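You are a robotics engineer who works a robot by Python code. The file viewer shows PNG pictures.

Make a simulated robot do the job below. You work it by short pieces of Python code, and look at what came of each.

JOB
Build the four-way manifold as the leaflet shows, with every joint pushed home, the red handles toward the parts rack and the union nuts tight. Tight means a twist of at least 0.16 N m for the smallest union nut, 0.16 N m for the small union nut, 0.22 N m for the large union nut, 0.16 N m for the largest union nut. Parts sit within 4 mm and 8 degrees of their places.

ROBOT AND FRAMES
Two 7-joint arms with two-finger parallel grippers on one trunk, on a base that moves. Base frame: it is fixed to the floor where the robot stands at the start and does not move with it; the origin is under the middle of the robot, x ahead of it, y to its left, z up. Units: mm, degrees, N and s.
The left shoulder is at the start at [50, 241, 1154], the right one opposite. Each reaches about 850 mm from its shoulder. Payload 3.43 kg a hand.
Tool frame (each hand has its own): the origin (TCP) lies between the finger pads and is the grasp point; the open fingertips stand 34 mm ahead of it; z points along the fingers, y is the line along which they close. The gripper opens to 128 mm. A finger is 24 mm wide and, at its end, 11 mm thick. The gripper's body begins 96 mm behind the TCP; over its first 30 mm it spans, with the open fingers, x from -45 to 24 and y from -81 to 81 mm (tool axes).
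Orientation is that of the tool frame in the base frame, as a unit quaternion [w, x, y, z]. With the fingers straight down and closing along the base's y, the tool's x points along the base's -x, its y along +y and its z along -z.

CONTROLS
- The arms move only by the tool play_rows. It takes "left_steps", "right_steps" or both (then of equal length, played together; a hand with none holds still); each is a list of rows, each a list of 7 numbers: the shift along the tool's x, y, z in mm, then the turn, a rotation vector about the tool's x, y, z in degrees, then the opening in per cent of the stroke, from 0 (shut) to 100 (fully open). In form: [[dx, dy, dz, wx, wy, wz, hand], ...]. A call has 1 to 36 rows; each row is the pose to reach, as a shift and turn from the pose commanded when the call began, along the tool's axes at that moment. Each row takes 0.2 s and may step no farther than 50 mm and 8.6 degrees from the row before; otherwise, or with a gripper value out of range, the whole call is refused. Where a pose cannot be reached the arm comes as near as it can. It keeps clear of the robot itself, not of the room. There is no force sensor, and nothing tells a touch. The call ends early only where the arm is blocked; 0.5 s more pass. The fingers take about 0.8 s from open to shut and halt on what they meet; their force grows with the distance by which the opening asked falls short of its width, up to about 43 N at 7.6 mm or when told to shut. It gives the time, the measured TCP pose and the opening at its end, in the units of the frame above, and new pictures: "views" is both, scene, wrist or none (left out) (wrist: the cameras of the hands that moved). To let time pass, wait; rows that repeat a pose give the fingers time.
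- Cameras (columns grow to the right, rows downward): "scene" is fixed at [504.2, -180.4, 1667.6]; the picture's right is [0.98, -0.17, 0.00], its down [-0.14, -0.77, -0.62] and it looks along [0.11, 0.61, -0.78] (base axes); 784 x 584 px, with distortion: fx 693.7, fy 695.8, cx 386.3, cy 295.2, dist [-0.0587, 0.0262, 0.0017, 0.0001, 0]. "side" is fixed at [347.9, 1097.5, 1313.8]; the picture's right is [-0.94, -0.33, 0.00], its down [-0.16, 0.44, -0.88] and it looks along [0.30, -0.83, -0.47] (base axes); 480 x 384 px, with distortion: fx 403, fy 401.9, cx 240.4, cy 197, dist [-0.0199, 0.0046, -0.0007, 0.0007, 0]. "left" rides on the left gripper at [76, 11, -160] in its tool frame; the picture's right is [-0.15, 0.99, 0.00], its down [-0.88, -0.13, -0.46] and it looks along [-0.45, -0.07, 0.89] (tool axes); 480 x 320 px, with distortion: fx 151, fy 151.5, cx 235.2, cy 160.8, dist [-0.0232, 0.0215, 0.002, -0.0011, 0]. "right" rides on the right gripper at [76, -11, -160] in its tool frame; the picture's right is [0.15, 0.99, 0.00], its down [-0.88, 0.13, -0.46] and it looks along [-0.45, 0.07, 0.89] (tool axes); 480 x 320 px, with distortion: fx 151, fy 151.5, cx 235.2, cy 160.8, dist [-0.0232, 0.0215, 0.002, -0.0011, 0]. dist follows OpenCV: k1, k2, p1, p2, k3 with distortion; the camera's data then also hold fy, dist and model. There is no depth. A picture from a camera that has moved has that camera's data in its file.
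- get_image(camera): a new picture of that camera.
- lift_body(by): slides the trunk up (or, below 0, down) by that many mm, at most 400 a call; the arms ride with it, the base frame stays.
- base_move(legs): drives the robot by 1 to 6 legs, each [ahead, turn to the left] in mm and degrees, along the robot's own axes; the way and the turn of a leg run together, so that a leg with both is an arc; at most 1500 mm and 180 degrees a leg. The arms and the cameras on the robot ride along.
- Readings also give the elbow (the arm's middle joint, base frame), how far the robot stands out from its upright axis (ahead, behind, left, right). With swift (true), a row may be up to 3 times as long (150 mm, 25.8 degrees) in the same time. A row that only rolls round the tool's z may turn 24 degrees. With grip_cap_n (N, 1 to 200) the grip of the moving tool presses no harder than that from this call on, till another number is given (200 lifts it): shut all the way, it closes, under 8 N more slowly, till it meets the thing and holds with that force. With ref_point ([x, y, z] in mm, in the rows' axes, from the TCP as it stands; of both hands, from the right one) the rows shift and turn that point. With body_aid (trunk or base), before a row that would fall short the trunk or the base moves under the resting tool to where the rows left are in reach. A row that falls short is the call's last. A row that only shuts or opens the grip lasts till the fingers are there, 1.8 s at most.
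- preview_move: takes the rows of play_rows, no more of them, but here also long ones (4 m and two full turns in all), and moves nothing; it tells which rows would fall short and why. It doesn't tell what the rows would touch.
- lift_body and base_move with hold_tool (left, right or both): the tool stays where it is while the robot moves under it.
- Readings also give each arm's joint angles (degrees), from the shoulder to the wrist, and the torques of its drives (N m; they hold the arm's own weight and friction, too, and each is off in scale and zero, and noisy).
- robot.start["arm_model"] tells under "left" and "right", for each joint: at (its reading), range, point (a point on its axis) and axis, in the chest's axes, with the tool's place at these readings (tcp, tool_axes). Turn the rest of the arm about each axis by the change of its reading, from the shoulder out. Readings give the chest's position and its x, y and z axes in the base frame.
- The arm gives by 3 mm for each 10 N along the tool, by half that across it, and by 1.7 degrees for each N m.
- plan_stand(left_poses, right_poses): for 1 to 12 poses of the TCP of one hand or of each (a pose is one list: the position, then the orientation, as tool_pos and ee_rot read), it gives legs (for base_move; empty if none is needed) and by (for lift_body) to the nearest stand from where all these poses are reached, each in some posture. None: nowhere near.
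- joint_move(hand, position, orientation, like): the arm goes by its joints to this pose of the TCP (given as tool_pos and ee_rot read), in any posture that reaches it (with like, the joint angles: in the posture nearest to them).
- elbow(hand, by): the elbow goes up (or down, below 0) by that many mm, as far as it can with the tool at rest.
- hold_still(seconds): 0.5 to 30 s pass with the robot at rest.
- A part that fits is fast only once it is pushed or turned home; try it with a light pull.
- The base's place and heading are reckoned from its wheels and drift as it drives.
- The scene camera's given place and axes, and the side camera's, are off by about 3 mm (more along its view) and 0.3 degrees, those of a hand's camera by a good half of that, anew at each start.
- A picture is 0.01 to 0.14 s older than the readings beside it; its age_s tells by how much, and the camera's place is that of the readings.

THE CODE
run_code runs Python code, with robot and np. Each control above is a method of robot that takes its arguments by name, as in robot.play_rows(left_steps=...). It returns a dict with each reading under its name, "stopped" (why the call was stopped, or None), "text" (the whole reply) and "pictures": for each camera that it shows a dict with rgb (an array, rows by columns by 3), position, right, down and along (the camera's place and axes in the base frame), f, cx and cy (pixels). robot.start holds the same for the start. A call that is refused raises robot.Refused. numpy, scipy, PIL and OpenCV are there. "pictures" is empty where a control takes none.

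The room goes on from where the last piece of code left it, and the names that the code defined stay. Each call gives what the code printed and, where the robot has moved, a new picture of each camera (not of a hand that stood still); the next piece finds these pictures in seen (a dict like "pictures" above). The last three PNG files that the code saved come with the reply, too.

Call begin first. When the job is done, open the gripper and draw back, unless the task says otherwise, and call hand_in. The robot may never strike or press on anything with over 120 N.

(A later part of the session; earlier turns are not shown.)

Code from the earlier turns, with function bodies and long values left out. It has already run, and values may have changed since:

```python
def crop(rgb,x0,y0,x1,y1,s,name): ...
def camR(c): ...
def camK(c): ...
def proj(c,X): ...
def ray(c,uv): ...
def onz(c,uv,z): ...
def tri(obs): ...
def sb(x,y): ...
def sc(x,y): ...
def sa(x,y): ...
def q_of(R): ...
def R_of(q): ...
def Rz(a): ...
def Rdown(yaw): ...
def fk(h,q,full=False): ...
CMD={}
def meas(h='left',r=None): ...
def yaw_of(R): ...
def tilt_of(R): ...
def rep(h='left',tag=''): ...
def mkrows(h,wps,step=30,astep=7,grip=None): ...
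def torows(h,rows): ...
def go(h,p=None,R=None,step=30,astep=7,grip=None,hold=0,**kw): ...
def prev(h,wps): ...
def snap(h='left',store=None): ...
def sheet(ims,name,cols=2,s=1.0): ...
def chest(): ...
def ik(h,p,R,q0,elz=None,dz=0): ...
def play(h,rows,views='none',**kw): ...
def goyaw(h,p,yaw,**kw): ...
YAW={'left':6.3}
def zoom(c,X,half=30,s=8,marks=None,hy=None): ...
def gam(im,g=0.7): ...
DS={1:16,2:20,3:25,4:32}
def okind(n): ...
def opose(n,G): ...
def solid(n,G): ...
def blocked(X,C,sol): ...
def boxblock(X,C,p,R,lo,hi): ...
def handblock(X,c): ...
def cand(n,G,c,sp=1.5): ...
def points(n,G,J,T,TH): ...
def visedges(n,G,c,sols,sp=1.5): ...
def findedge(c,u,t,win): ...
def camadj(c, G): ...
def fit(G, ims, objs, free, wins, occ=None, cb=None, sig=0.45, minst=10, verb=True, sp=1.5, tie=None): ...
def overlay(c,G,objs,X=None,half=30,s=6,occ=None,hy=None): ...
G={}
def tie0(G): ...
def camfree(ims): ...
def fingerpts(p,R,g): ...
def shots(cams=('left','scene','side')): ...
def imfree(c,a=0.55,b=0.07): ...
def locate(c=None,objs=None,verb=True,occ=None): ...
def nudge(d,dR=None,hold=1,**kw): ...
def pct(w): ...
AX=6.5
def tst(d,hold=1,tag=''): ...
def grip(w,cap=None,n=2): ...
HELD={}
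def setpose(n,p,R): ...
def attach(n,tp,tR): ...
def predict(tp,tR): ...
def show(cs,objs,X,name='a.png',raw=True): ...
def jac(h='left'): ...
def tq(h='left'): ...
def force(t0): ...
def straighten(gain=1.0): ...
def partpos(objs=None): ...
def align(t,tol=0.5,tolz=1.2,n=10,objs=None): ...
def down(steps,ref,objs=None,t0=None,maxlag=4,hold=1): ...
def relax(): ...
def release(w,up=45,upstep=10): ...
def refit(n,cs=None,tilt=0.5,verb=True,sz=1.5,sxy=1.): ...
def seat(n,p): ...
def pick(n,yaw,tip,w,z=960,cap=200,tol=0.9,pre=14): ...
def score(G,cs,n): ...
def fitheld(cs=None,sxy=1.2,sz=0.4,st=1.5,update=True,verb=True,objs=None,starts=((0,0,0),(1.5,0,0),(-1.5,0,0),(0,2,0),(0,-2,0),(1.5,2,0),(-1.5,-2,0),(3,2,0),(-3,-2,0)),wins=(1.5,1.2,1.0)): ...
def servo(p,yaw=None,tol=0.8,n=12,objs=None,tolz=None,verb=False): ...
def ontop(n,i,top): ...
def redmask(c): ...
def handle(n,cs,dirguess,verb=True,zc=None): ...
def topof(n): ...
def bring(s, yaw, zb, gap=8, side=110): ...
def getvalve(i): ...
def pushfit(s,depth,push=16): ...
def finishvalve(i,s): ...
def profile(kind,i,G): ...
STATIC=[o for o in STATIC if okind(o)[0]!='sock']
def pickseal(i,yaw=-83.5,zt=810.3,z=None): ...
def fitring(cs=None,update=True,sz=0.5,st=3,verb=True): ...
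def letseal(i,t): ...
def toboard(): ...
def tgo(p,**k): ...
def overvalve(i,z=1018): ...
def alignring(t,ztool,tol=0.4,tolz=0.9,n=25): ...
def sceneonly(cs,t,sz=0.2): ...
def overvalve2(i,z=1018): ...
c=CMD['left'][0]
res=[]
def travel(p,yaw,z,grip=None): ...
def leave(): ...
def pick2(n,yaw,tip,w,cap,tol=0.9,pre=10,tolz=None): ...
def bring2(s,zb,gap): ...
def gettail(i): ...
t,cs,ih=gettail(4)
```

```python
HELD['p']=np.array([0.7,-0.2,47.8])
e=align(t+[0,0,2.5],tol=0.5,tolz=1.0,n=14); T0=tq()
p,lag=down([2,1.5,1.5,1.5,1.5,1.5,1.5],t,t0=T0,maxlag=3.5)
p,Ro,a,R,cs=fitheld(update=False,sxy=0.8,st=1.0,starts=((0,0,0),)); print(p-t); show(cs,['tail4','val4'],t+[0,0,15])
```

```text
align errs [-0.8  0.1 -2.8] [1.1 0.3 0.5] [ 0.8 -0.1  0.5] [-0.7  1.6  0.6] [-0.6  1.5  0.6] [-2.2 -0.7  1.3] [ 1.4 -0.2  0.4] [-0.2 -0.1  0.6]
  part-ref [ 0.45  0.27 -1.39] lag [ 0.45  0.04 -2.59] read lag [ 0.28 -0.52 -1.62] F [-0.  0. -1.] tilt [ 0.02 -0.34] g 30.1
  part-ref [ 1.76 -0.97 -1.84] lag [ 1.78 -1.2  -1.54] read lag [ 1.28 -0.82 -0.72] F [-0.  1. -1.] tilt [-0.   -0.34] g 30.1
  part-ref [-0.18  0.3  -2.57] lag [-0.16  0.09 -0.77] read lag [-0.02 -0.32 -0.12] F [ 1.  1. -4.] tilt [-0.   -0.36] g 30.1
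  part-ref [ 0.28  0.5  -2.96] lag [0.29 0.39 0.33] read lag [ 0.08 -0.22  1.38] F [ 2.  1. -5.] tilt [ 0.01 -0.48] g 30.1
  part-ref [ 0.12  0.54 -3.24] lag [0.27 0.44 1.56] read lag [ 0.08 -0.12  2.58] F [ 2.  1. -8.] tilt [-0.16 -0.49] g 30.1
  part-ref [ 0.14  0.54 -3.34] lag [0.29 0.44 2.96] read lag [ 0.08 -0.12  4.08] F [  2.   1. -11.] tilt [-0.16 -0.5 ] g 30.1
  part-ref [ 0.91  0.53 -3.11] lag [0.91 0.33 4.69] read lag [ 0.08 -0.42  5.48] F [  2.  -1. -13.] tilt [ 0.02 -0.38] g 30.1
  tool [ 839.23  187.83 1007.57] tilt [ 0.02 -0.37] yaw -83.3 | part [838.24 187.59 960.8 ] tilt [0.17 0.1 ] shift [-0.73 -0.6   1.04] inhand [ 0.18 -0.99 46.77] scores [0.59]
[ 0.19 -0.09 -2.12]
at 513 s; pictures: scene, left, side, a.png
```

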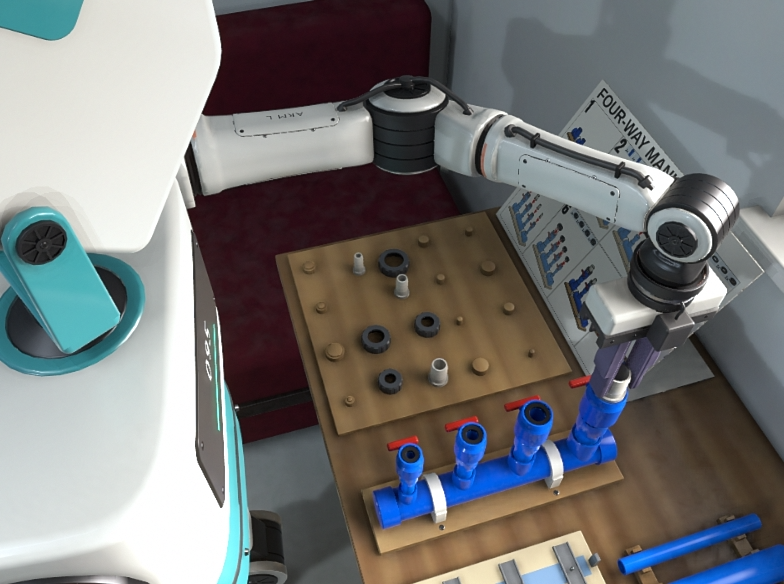

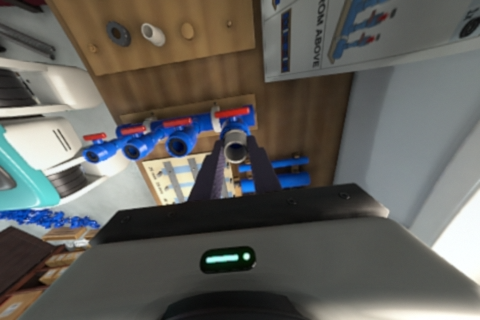

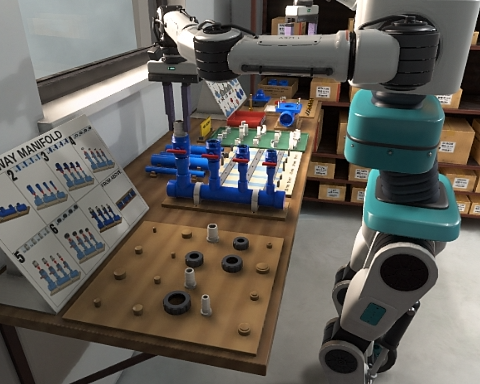

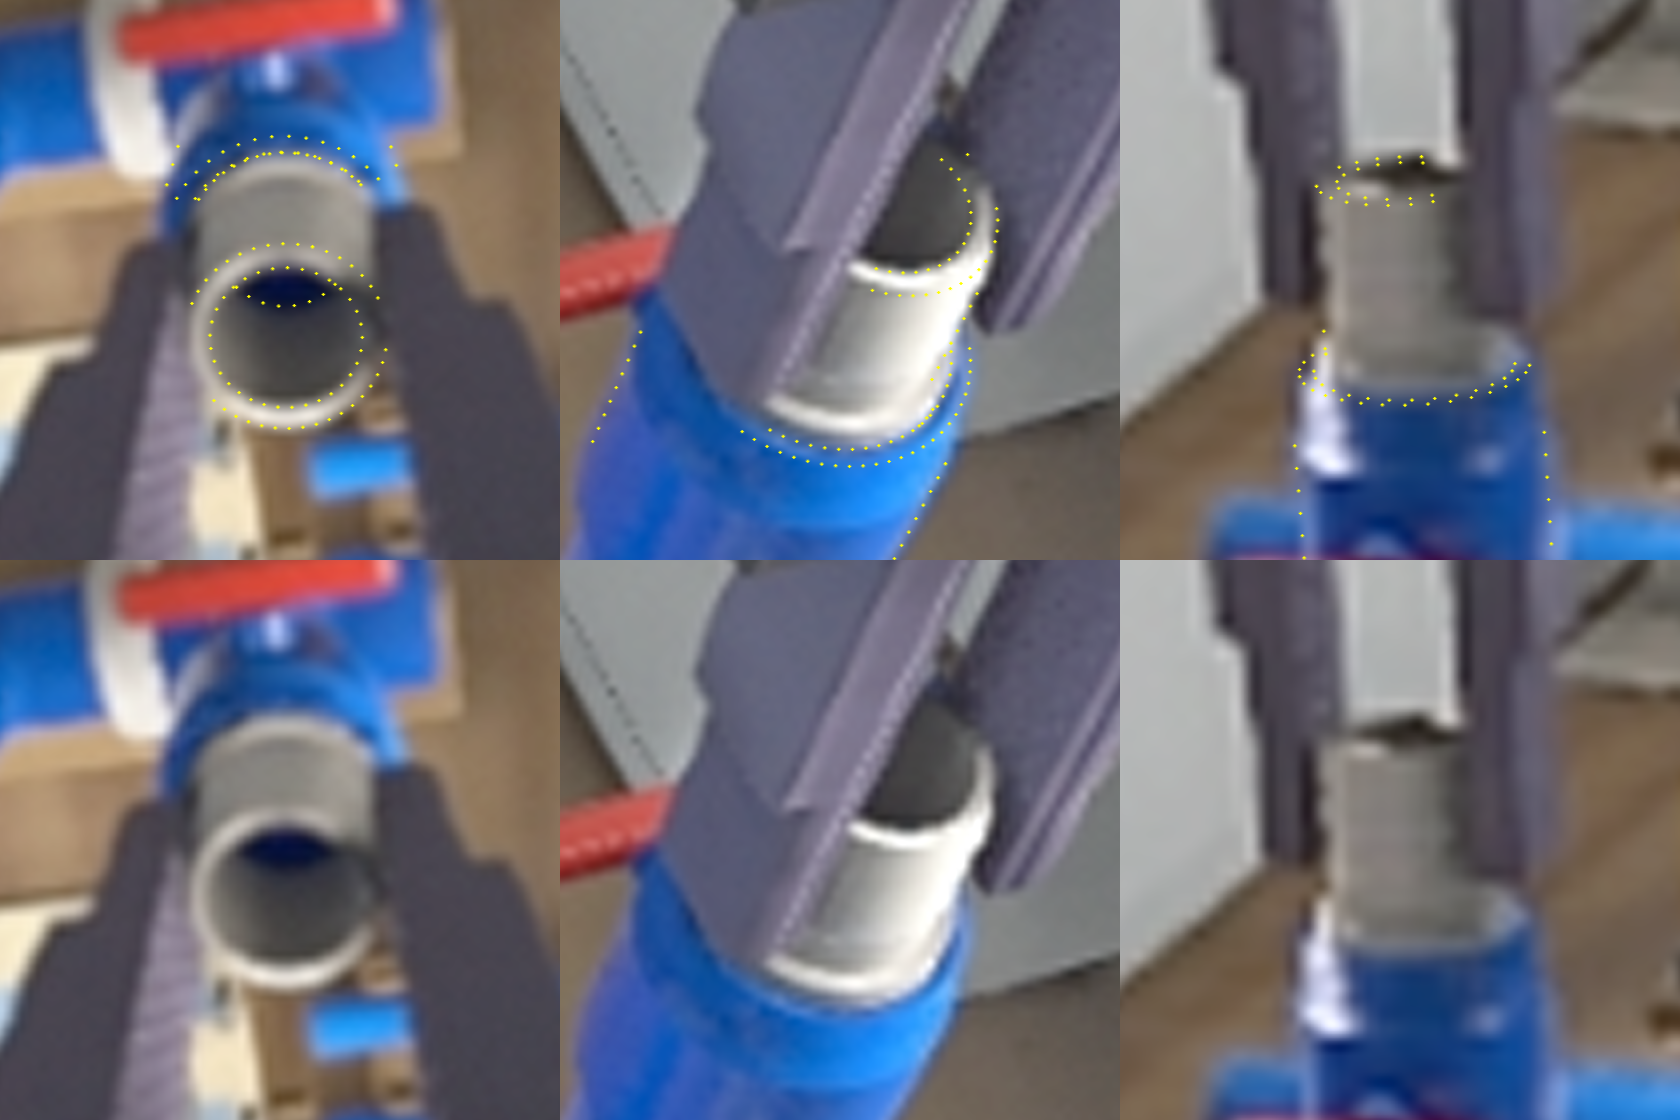

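```python
def finishtail(i,t):
    n=f'tail{i}'; lag=meas()[0]-CMD['left'][0]; nudge([0,0,max(lag[2]-1,0)],step=3); release(DS[i]+18,42,upstep=7); seat(n,t-[0,0,2.2]); go('left',grip=pct(80),hold=2)
    cs=refit(n,tilt=1.0); print('  rel',opose(n,G)[0]-t); show(cs,[n,f'val{i}'],t+[0,0,15])
finishtail(4,t)
```

```text
refit tail4 [838.14 187.78 961.58] tilt [0.46 0.15] top [ 838.45  187.88 1000.17] sd [0.14 0.14 0.12 0.24 0.24]
  rel [ 0.08  0.1  -1.33]
at 518 s; pictures: scene, left, side, a.png
```

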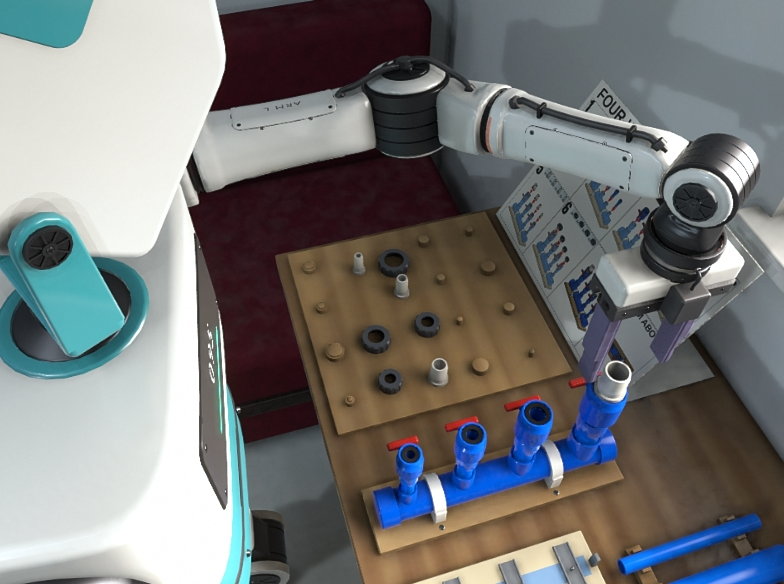

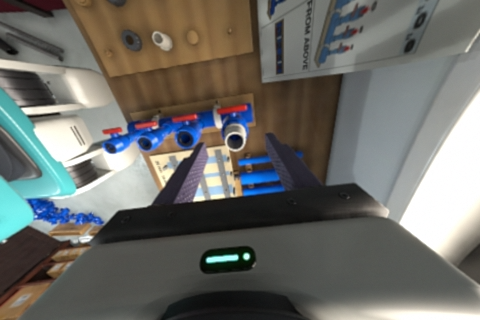

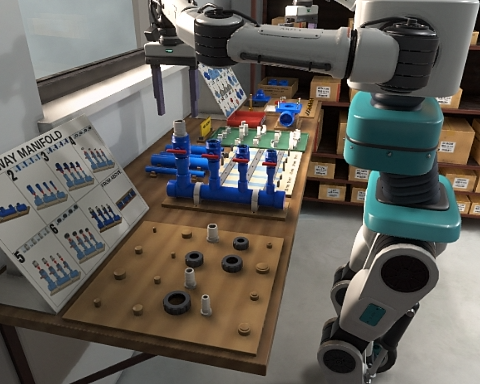

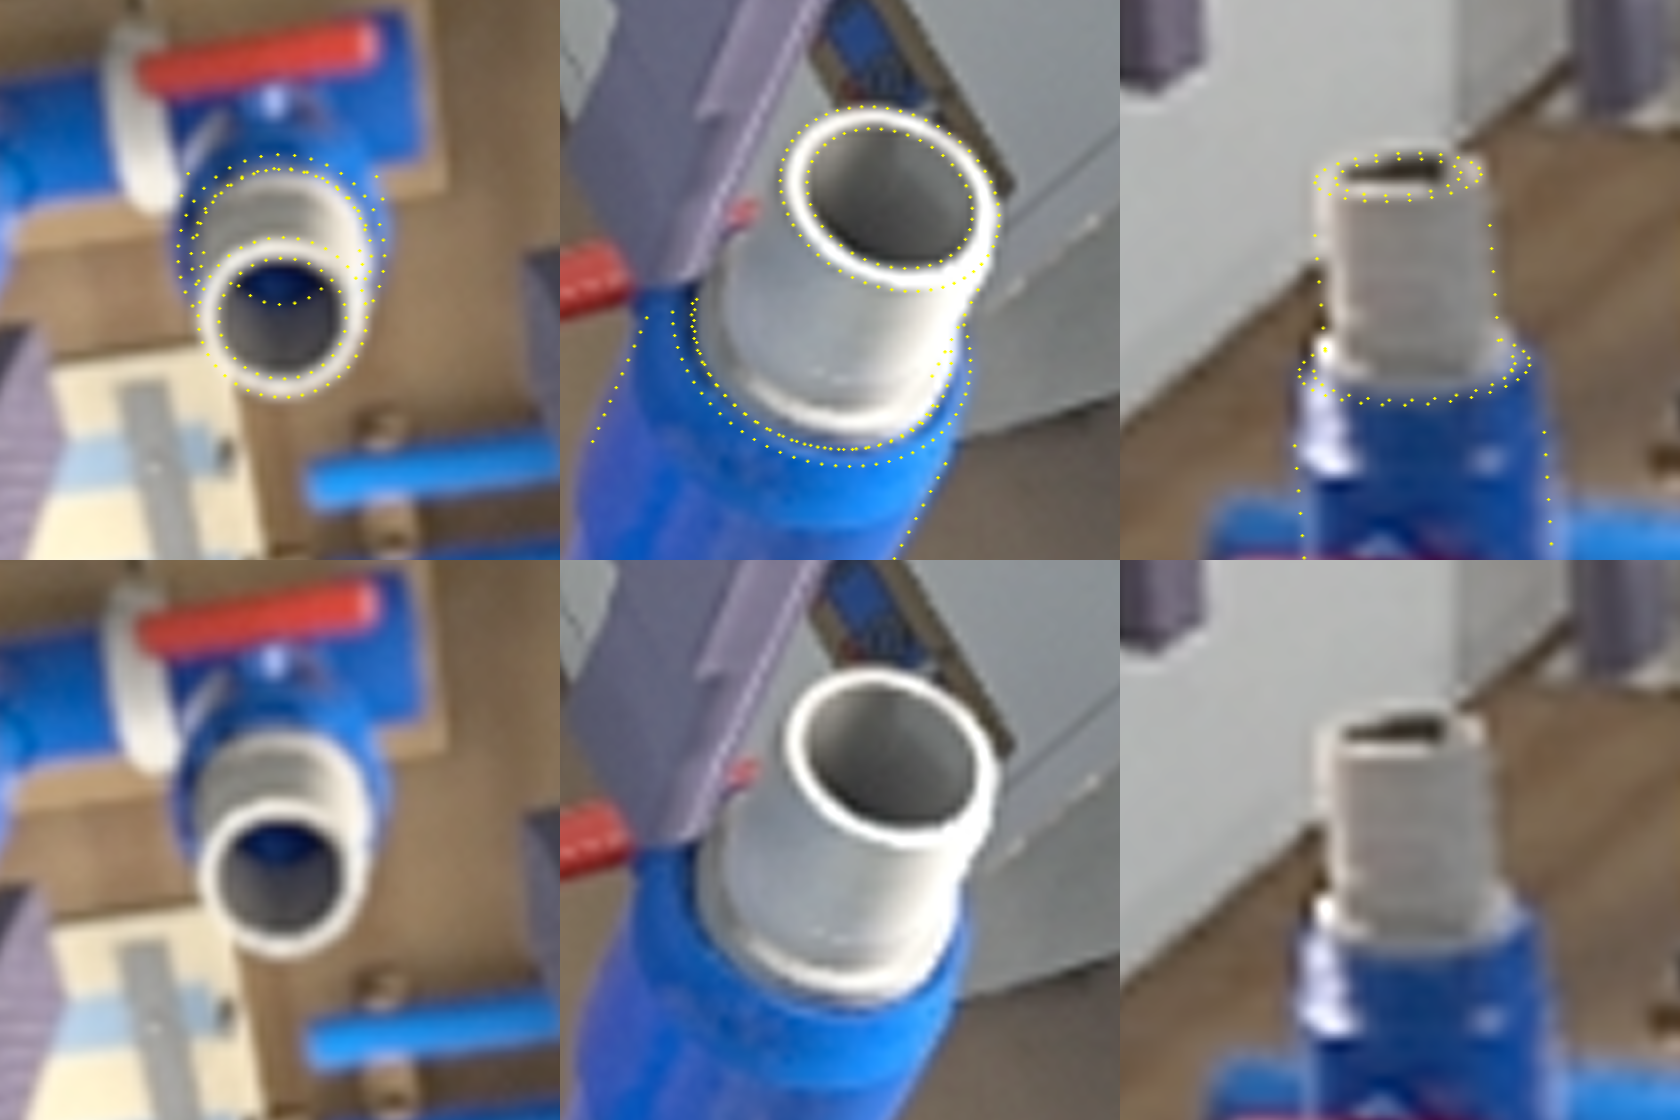

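```python
t,cs,ih=gettail(3)
```

```text
over [ 0.95 -2.71] score 0.56
  servo errs [-1.3  0.7  1. ] [ 1.4  1.3 -0.2] [-1.6 -0.2  0.7] [ 0.6 -0.5 -0.7] yaw -83.46 tilt [-0.15 -0.17]
 l p [680.4 353.4 817. ] yaw -83.5 tilt [-0.15 -0.17] cmd-p [-1.38 -0.08 -0.15] g 23.1 q [64.2, 49.3, -88.1, 107.7, 68.6, -78.4, -23.9] tq [11.7, 2.05, 4.38, 1.84, -0.02, 0.01, -0.07] chz 1212.2 
  inhand [-0.44  0.   48.37]
 l p [ 749.5  177.4 1006.3] yaw -83.5 tilt [-0.15 -0.17] cmd-p [-1.49  0.53  0.32] g 23.1 q [85.8, 17.0, -79.4, 87.2, 85.7, -99.0, -14.6] tq [15.96, -0.6, 4.93, -0.37, -0.11, 0.03, -0.12] chz 1214.7 
  tool [ 749.35  178.01 1004.93] tilt [-0.16 -0.14] yaw -83.5 | part [749.15 177.57 957.71] tilt [ 0.1  -1.04] shift [-0.12  0.12  1.15] inhand [-0.31 -0.11 47.22] scores [0.57 0.57 0.53 0.57 0.56 0.57 0.52 0.34 0.4 ]
err fit [-1.09 -0.08 -5.45] err pred [-1.21  0.05 -4.3 ]
at 538 s; pictures: scene, left, side, a.png
```

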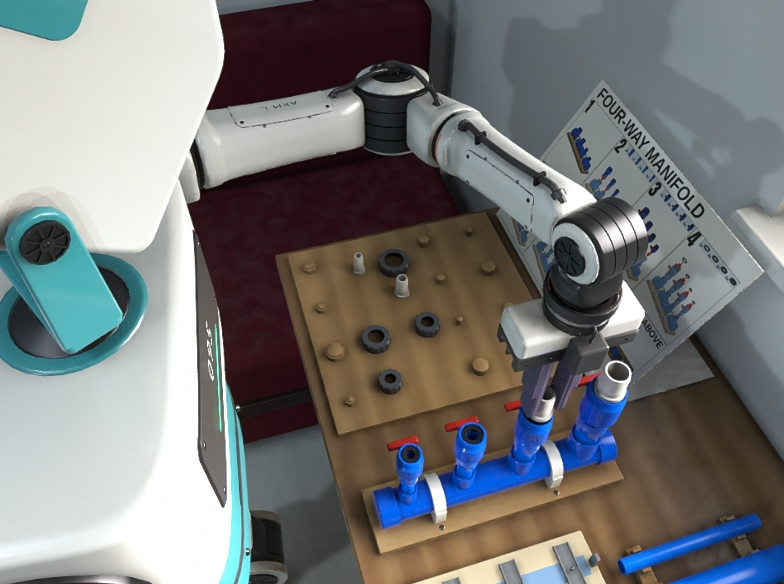

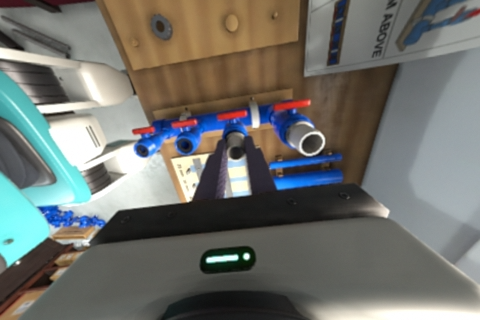

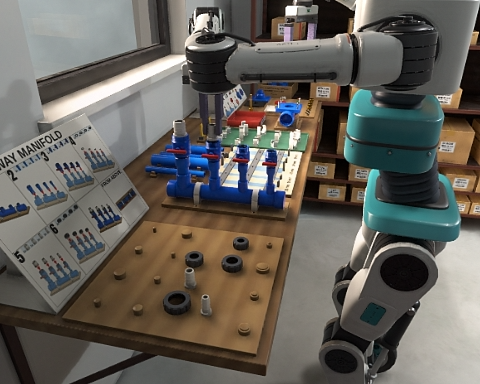

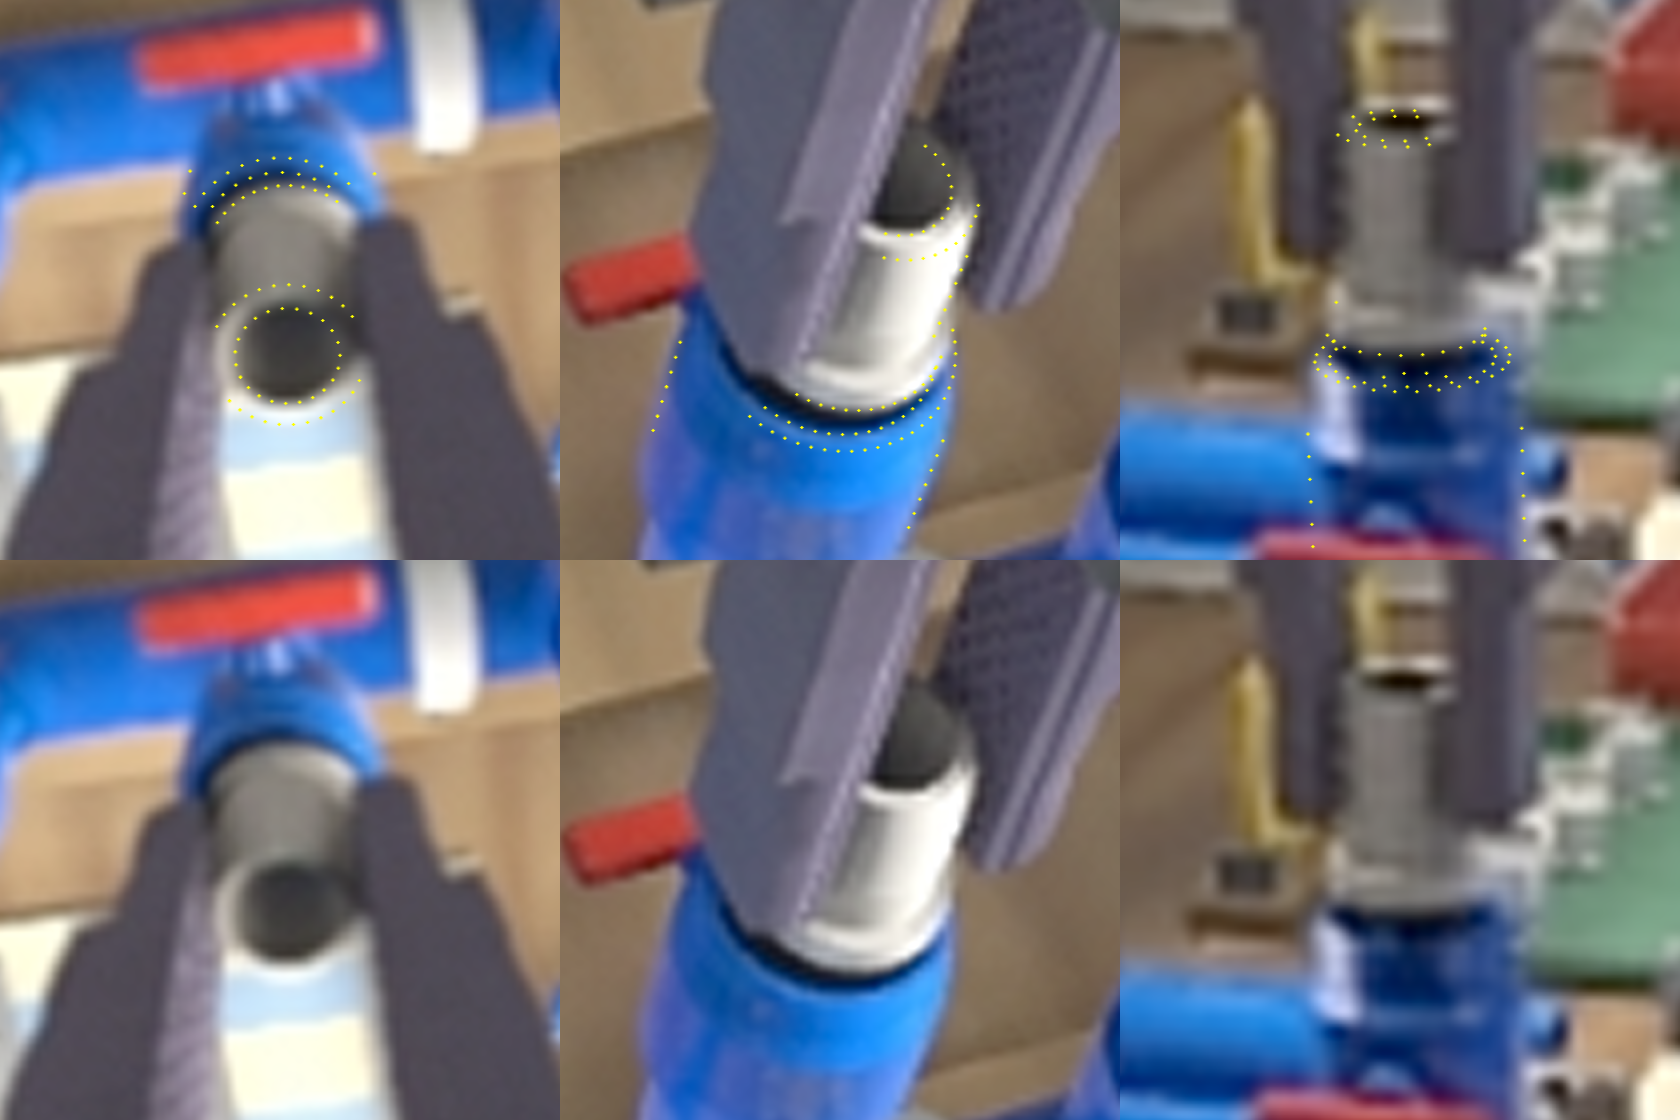

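```python
def settail(i,t,ih):
    n=f'tail{i}'; HELD['p']=0.5*(HELD['p']+ih)
    e=align(t+[0,0,2.8],tol=0.5,tolz=1.0,n=16); T0=tq()
    p,lag=down([2,1.5,1.5,1.5,1.5,1.5,1.5,1.5],t,t0=T0,maxlag=3.5)
    p2,Ro,a,R,cs=fitheld(update=False,sxy=0.8,st=1.0,starts=((0,0,0),)); print('  fit rel',p2-t)
    if p2[2]-t[2]<-1.0 and np.hypot(*(p2-t)[:2])<1.2: finishtail(i,t); return True
    print('NOT SEATED'); show(cs,[n,f'val{i}'],t+[0,0,15]); return False
settail(3,t,ih)
```

```text
align errs [-1.1 -0.  -2.1] [ 0.1 -0.6 -1.2] [-1.1  1.6 -0.4] [-1.4  1.  -0.6] [-1.5  0.9 -0.4] [1.  0.2 1.2] [0.8 1.  0. ] [ 0.8  1.  -0.1] [-0.1 -1.7 -1.7] [ 0.3 -1.5  0.5] [-1.3 -0.3  0.5] [-0.6 -0.1  1.4] [-0.6 -0.1  1.5] [-1.2 -1.7 -1.2] [1.3 0.1 1.2] [-0.9  0.6 -0.3] [-0.7  1.5  1. ]
  part-ref [ 1.05  0.68 -1.48] lag [ 2.08  0.53 -2.58] read lag [ 2.2  -0.54 -1.25] F [-1.  0.  0.] tilt [-0.19 -0.14] g 23.4
  part-ref [ 0.93  0.65 -1.69] lag [ 1.96  0.49 -1.29] read lag [ 2.1  -0.54  0.25] F [-0. -0.  1.] tilt [-0.2  -0.12] g 23.4
  part-ref [ 1.92 -2.03 -1.34] lag [ 2.79 -2.23  0.56] read lag [ 2.2  -1.64  1.55] F [ 1. -1. -3.] tilt [-0.01 -0.07] g 23.4
  part-ref [-0.05 -0.39 -3.58] lag [ 1.01 -0.48 -0.19] read lag [ 2.   -1.44  1.35] F [ 3.  0. -6.] tilt [-0.24 -0.21] g 23.5
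  part-ref [ 0.9  -1.08 -3.18] lag [ 1.78 -1.13  1.72] read lag [ 1.8  -1.54  2.85] F [ 1. -1. -7.] tilt [-0.03 -0.26] g 23.1
  part-ref [ 0.9  -1.16 -3.18] lag [ 1.78 -1.22  3.22] read lag [ 1.7  -1.64  4.35] F [-0. -2. -9.] tilt [-0.02 -0.24] g 23.1
  part-ref [ 0.58 -1.19 -3.42] lag [ 1.45 -1.28  4.47] read lag [ 1.7  -1.74  5.75] F [  1.  -2. -14.] tilt [-0.   -0.21] g 23.1
  tool [748.65 176.88 996.62] tilt [-0.01 -0.22] yaw -83.5 | part [748.01 176.81 949.74] tilt [0.35 0.21] shift [-0.62  0.49  0.91] inhand [ 0.18 -0.61 46.89] scores [0.51]
  fit rel [-0.05 -0.68 -2.52]
  refit tail3 [748.36 177.41 950.74] tilt [ 0.08 -0.14] top [748.41 177.32 989.52] sd [0.13 0.14 0.15 0.24 0.25]
  rel [ 0.3  -0.08 -1.52]
at 555 s; pictures: scene, left, side, a.png
```

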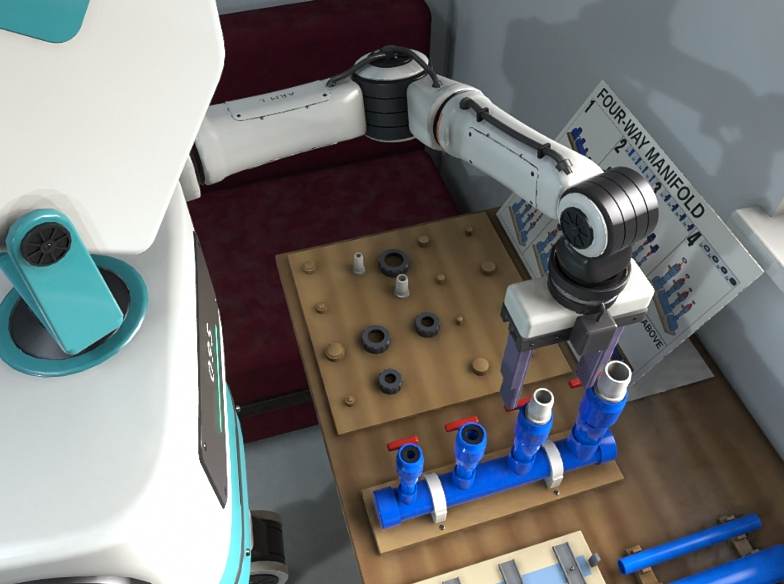

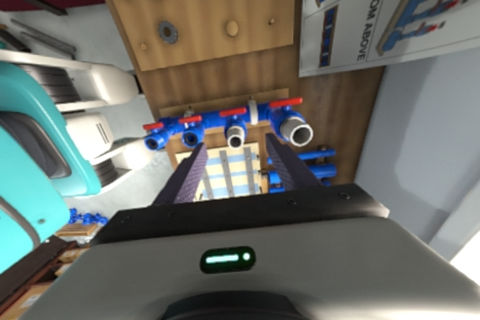

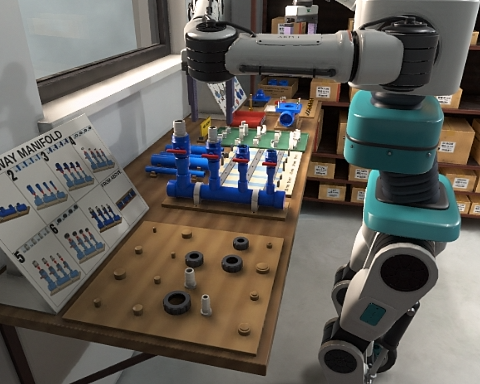

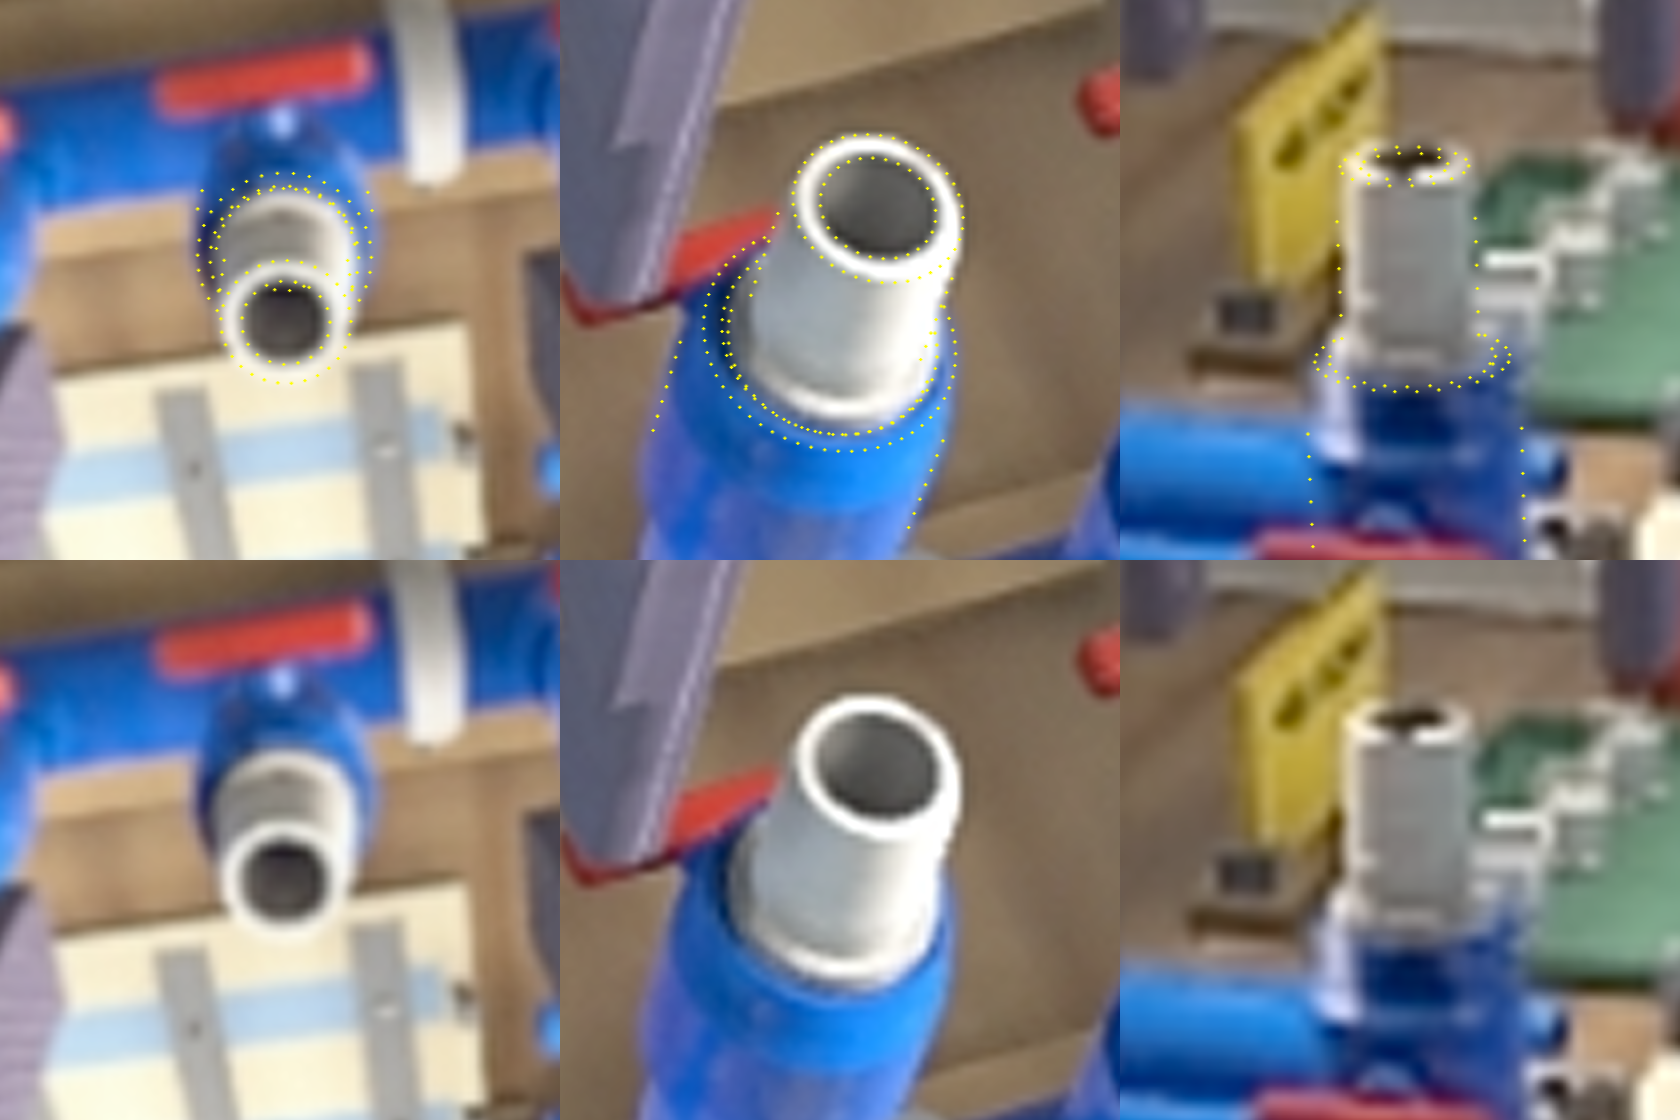

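```python
t,cs,ih=gettail(2)
```

```text
over [ 0.38 -0.13] score 0.47
  servo errs [1.  3.  0.1] [-0.7 -0.7  2. ] [ 0.   1.4 -2. ] [ 0.6 -0.9  1.4] [-0.7  1.2 -0.6] [ 1.1 -0.4 -0.2] [1.  0.2 1.5] yaw -83.33 tilt [-0.16 -0.32]
 l p [658.1 522.5 814.8] yaw -83.4 tilt [-0.14 -0.33] cmd-p [0.12 2.58 1.59] g 18.2 q [63.2, 73.2, -88.6, 105.3, 75.8, -68.8, -49.4] tq [9.24, 4.17, 4.7, 0.45, -0.07, 0.04, -0.08] chz 1212.6 
  inhand [ 0.61  0.   46.38]
 l p [669.8 166.9 998.9] yaw -83.4 tilt [-0.14 -0.33] cmd-p [-1.04  1.12 -1.6 ] g 18.2 q [85.8, 19.8, -81.1, 105.2, 88.2, -98.0, 0.9] tq [13.85, 0.05, 4.65, -0.09, -0.13, 0.11, -0.07] chz 1212.3 
  tool [668.58 167.24 997.91] tilt [-0.08 -0.35] yaw -83.3 | part [669.6  166.8  951.89] tilt [-0.01 -0.34] shift [ 1.15 -0.75  0.36] inhand [-0.28  1.06 46.02] scores [0.45 0.48 0.43 0.42 0.45 0.49 0.45 0.44 0.44]
err fit [-0.9   1.81 -6.97] err pred [ 0.25  1.06 -6.61]
at 579 s; pictures: scene, left, side, a.png
```

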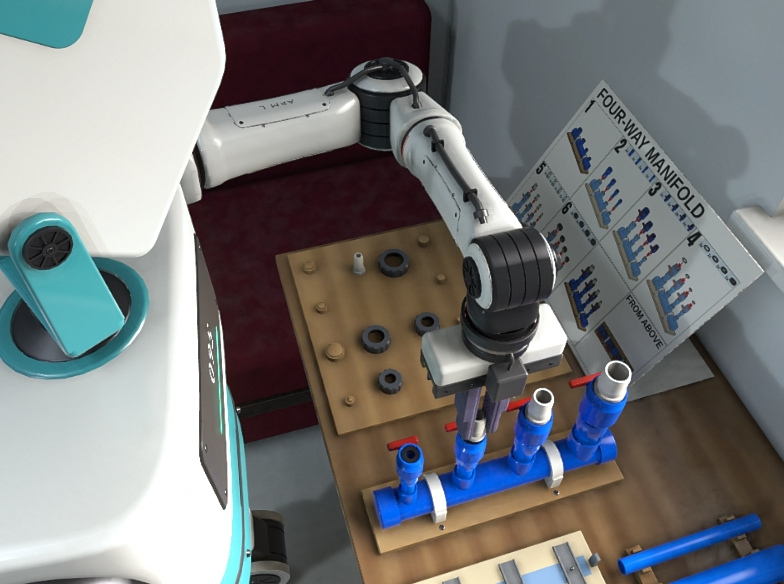

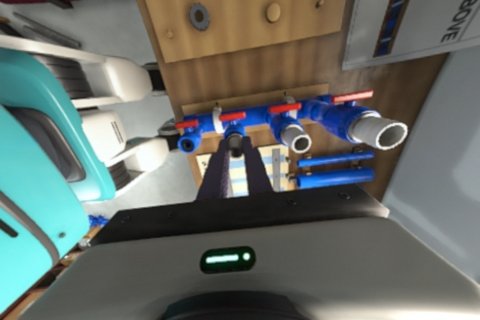

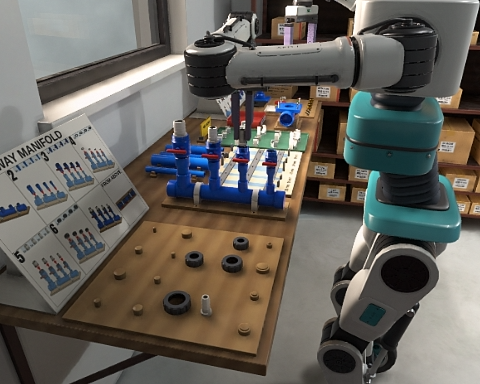

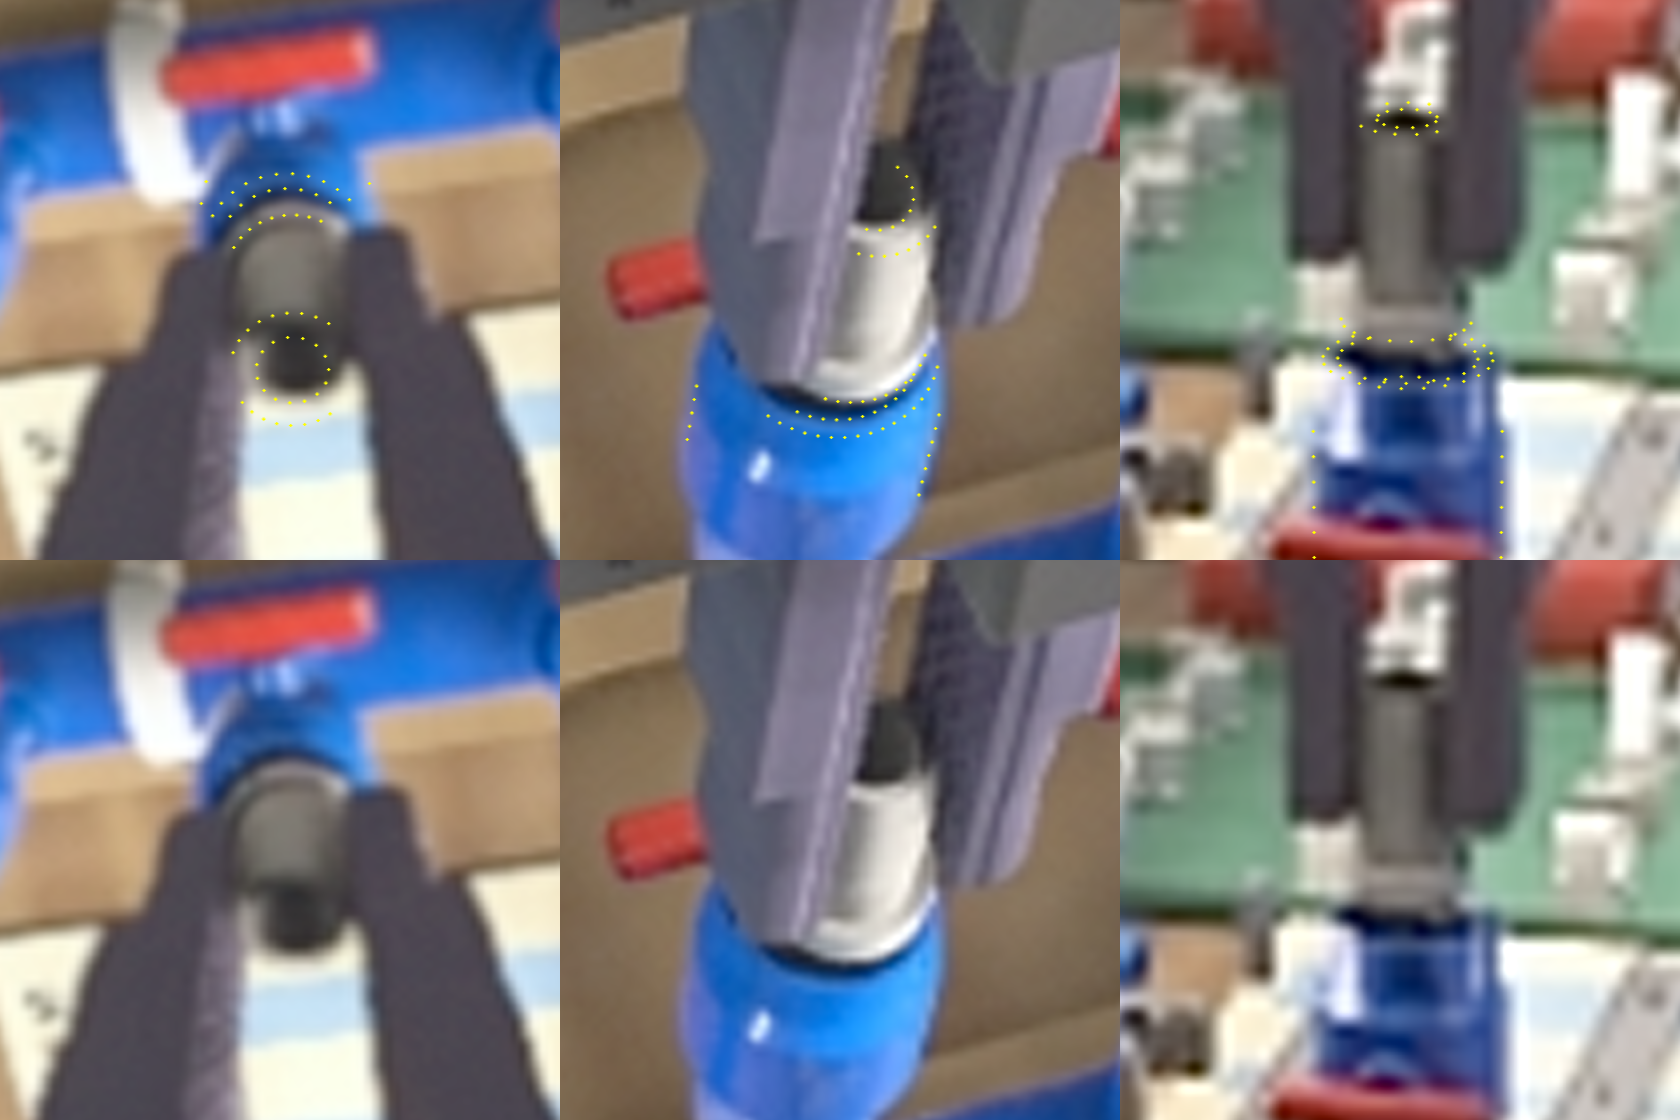

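```python
settail(2,t,np.array([1.0,0.5,47.6]))
```

```text
align errs [ 0.   0.8 -3.1] [-0.3 -0.5  0.8] [-1.   0.6 -1. ] [-1.   0.6 -1.1] [-1.1  0.6 -1.1] [ 1.3 -1.3  1.6] [-1.4  0.9 -0.4] [ 0.2 -0.3  1.4] [-0.4 -2.   0.3] [0.4 0.9 0.7] [-0.4  0.4 -2.3] [-0.6  1.7 -1.5] [-0.6  1.8 -1.6] [-0.5  1.8 -1.6] [-0.5  1.7 -1.6] [-0.5  1.6 -1.6] [-0.6  1.7 -1.6]
  part-ref [ 0.69  0.58 -0.31] lag [ 1.68 -0.68  0.32] read lag [ 0.63 -1.63  0.82] F [ 1. -1. -1.] tilt [-0.14 -0.33] g 18.2
  part-ref [ 0.79  1.38 -1.01] lag [1.82 0.08 1.12] read lag [ 1.33 -1.53  1.22] F [-0.  1.  1.] tilt [-0.19 -0.29] g 18.2
  part-ref [ 1.18  0.86 -2.54] lag [ 1.95 -0.39  1.09] read lag [ 1.33 -1.33  2.52] F [ 1.  1. -4.] tilt [ 0.13 -0.35] g 18.2
  part-ref [ 1.16  1.   -2.53] lag [ 1.93 -0.24  2.61] read lag [ 1.33 -1.23  4.02] F [ 1.  2. -5.] tilt [ 0.14 -0.36] g 18.2
  part-ref [ 1.18  0.83 -2.68] lag [ 1.88 -0.36  3.95] read lag [ 1.33 -1.43  5.32] F [  2.   0. -11.] tilt [ 0.21 -0.44] g 18.2
  tool [669.54 168.99 989.23] tilt [ 0.21 -0.43] yaw -83.2 | part [668.86 168.77 942.73] tilt [ 0.42 -0.66] shift [-1.01 -0.69  0.5 ] inhand [ 0.23 -0.84 46.49] scores [0.41]
  fit rel [ 0.16  0.15 -2.18]
  refit tail2 [668.72 168.71 942.98] tilt [0.57 0.27] top [669.1  168.89 981.49] sd [0.14 0.17 0.17 0.27 0.29]
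  rel [ 0.02  0.09 -1.94]
at 594 s; pictures: scene, left, side, a.png
```

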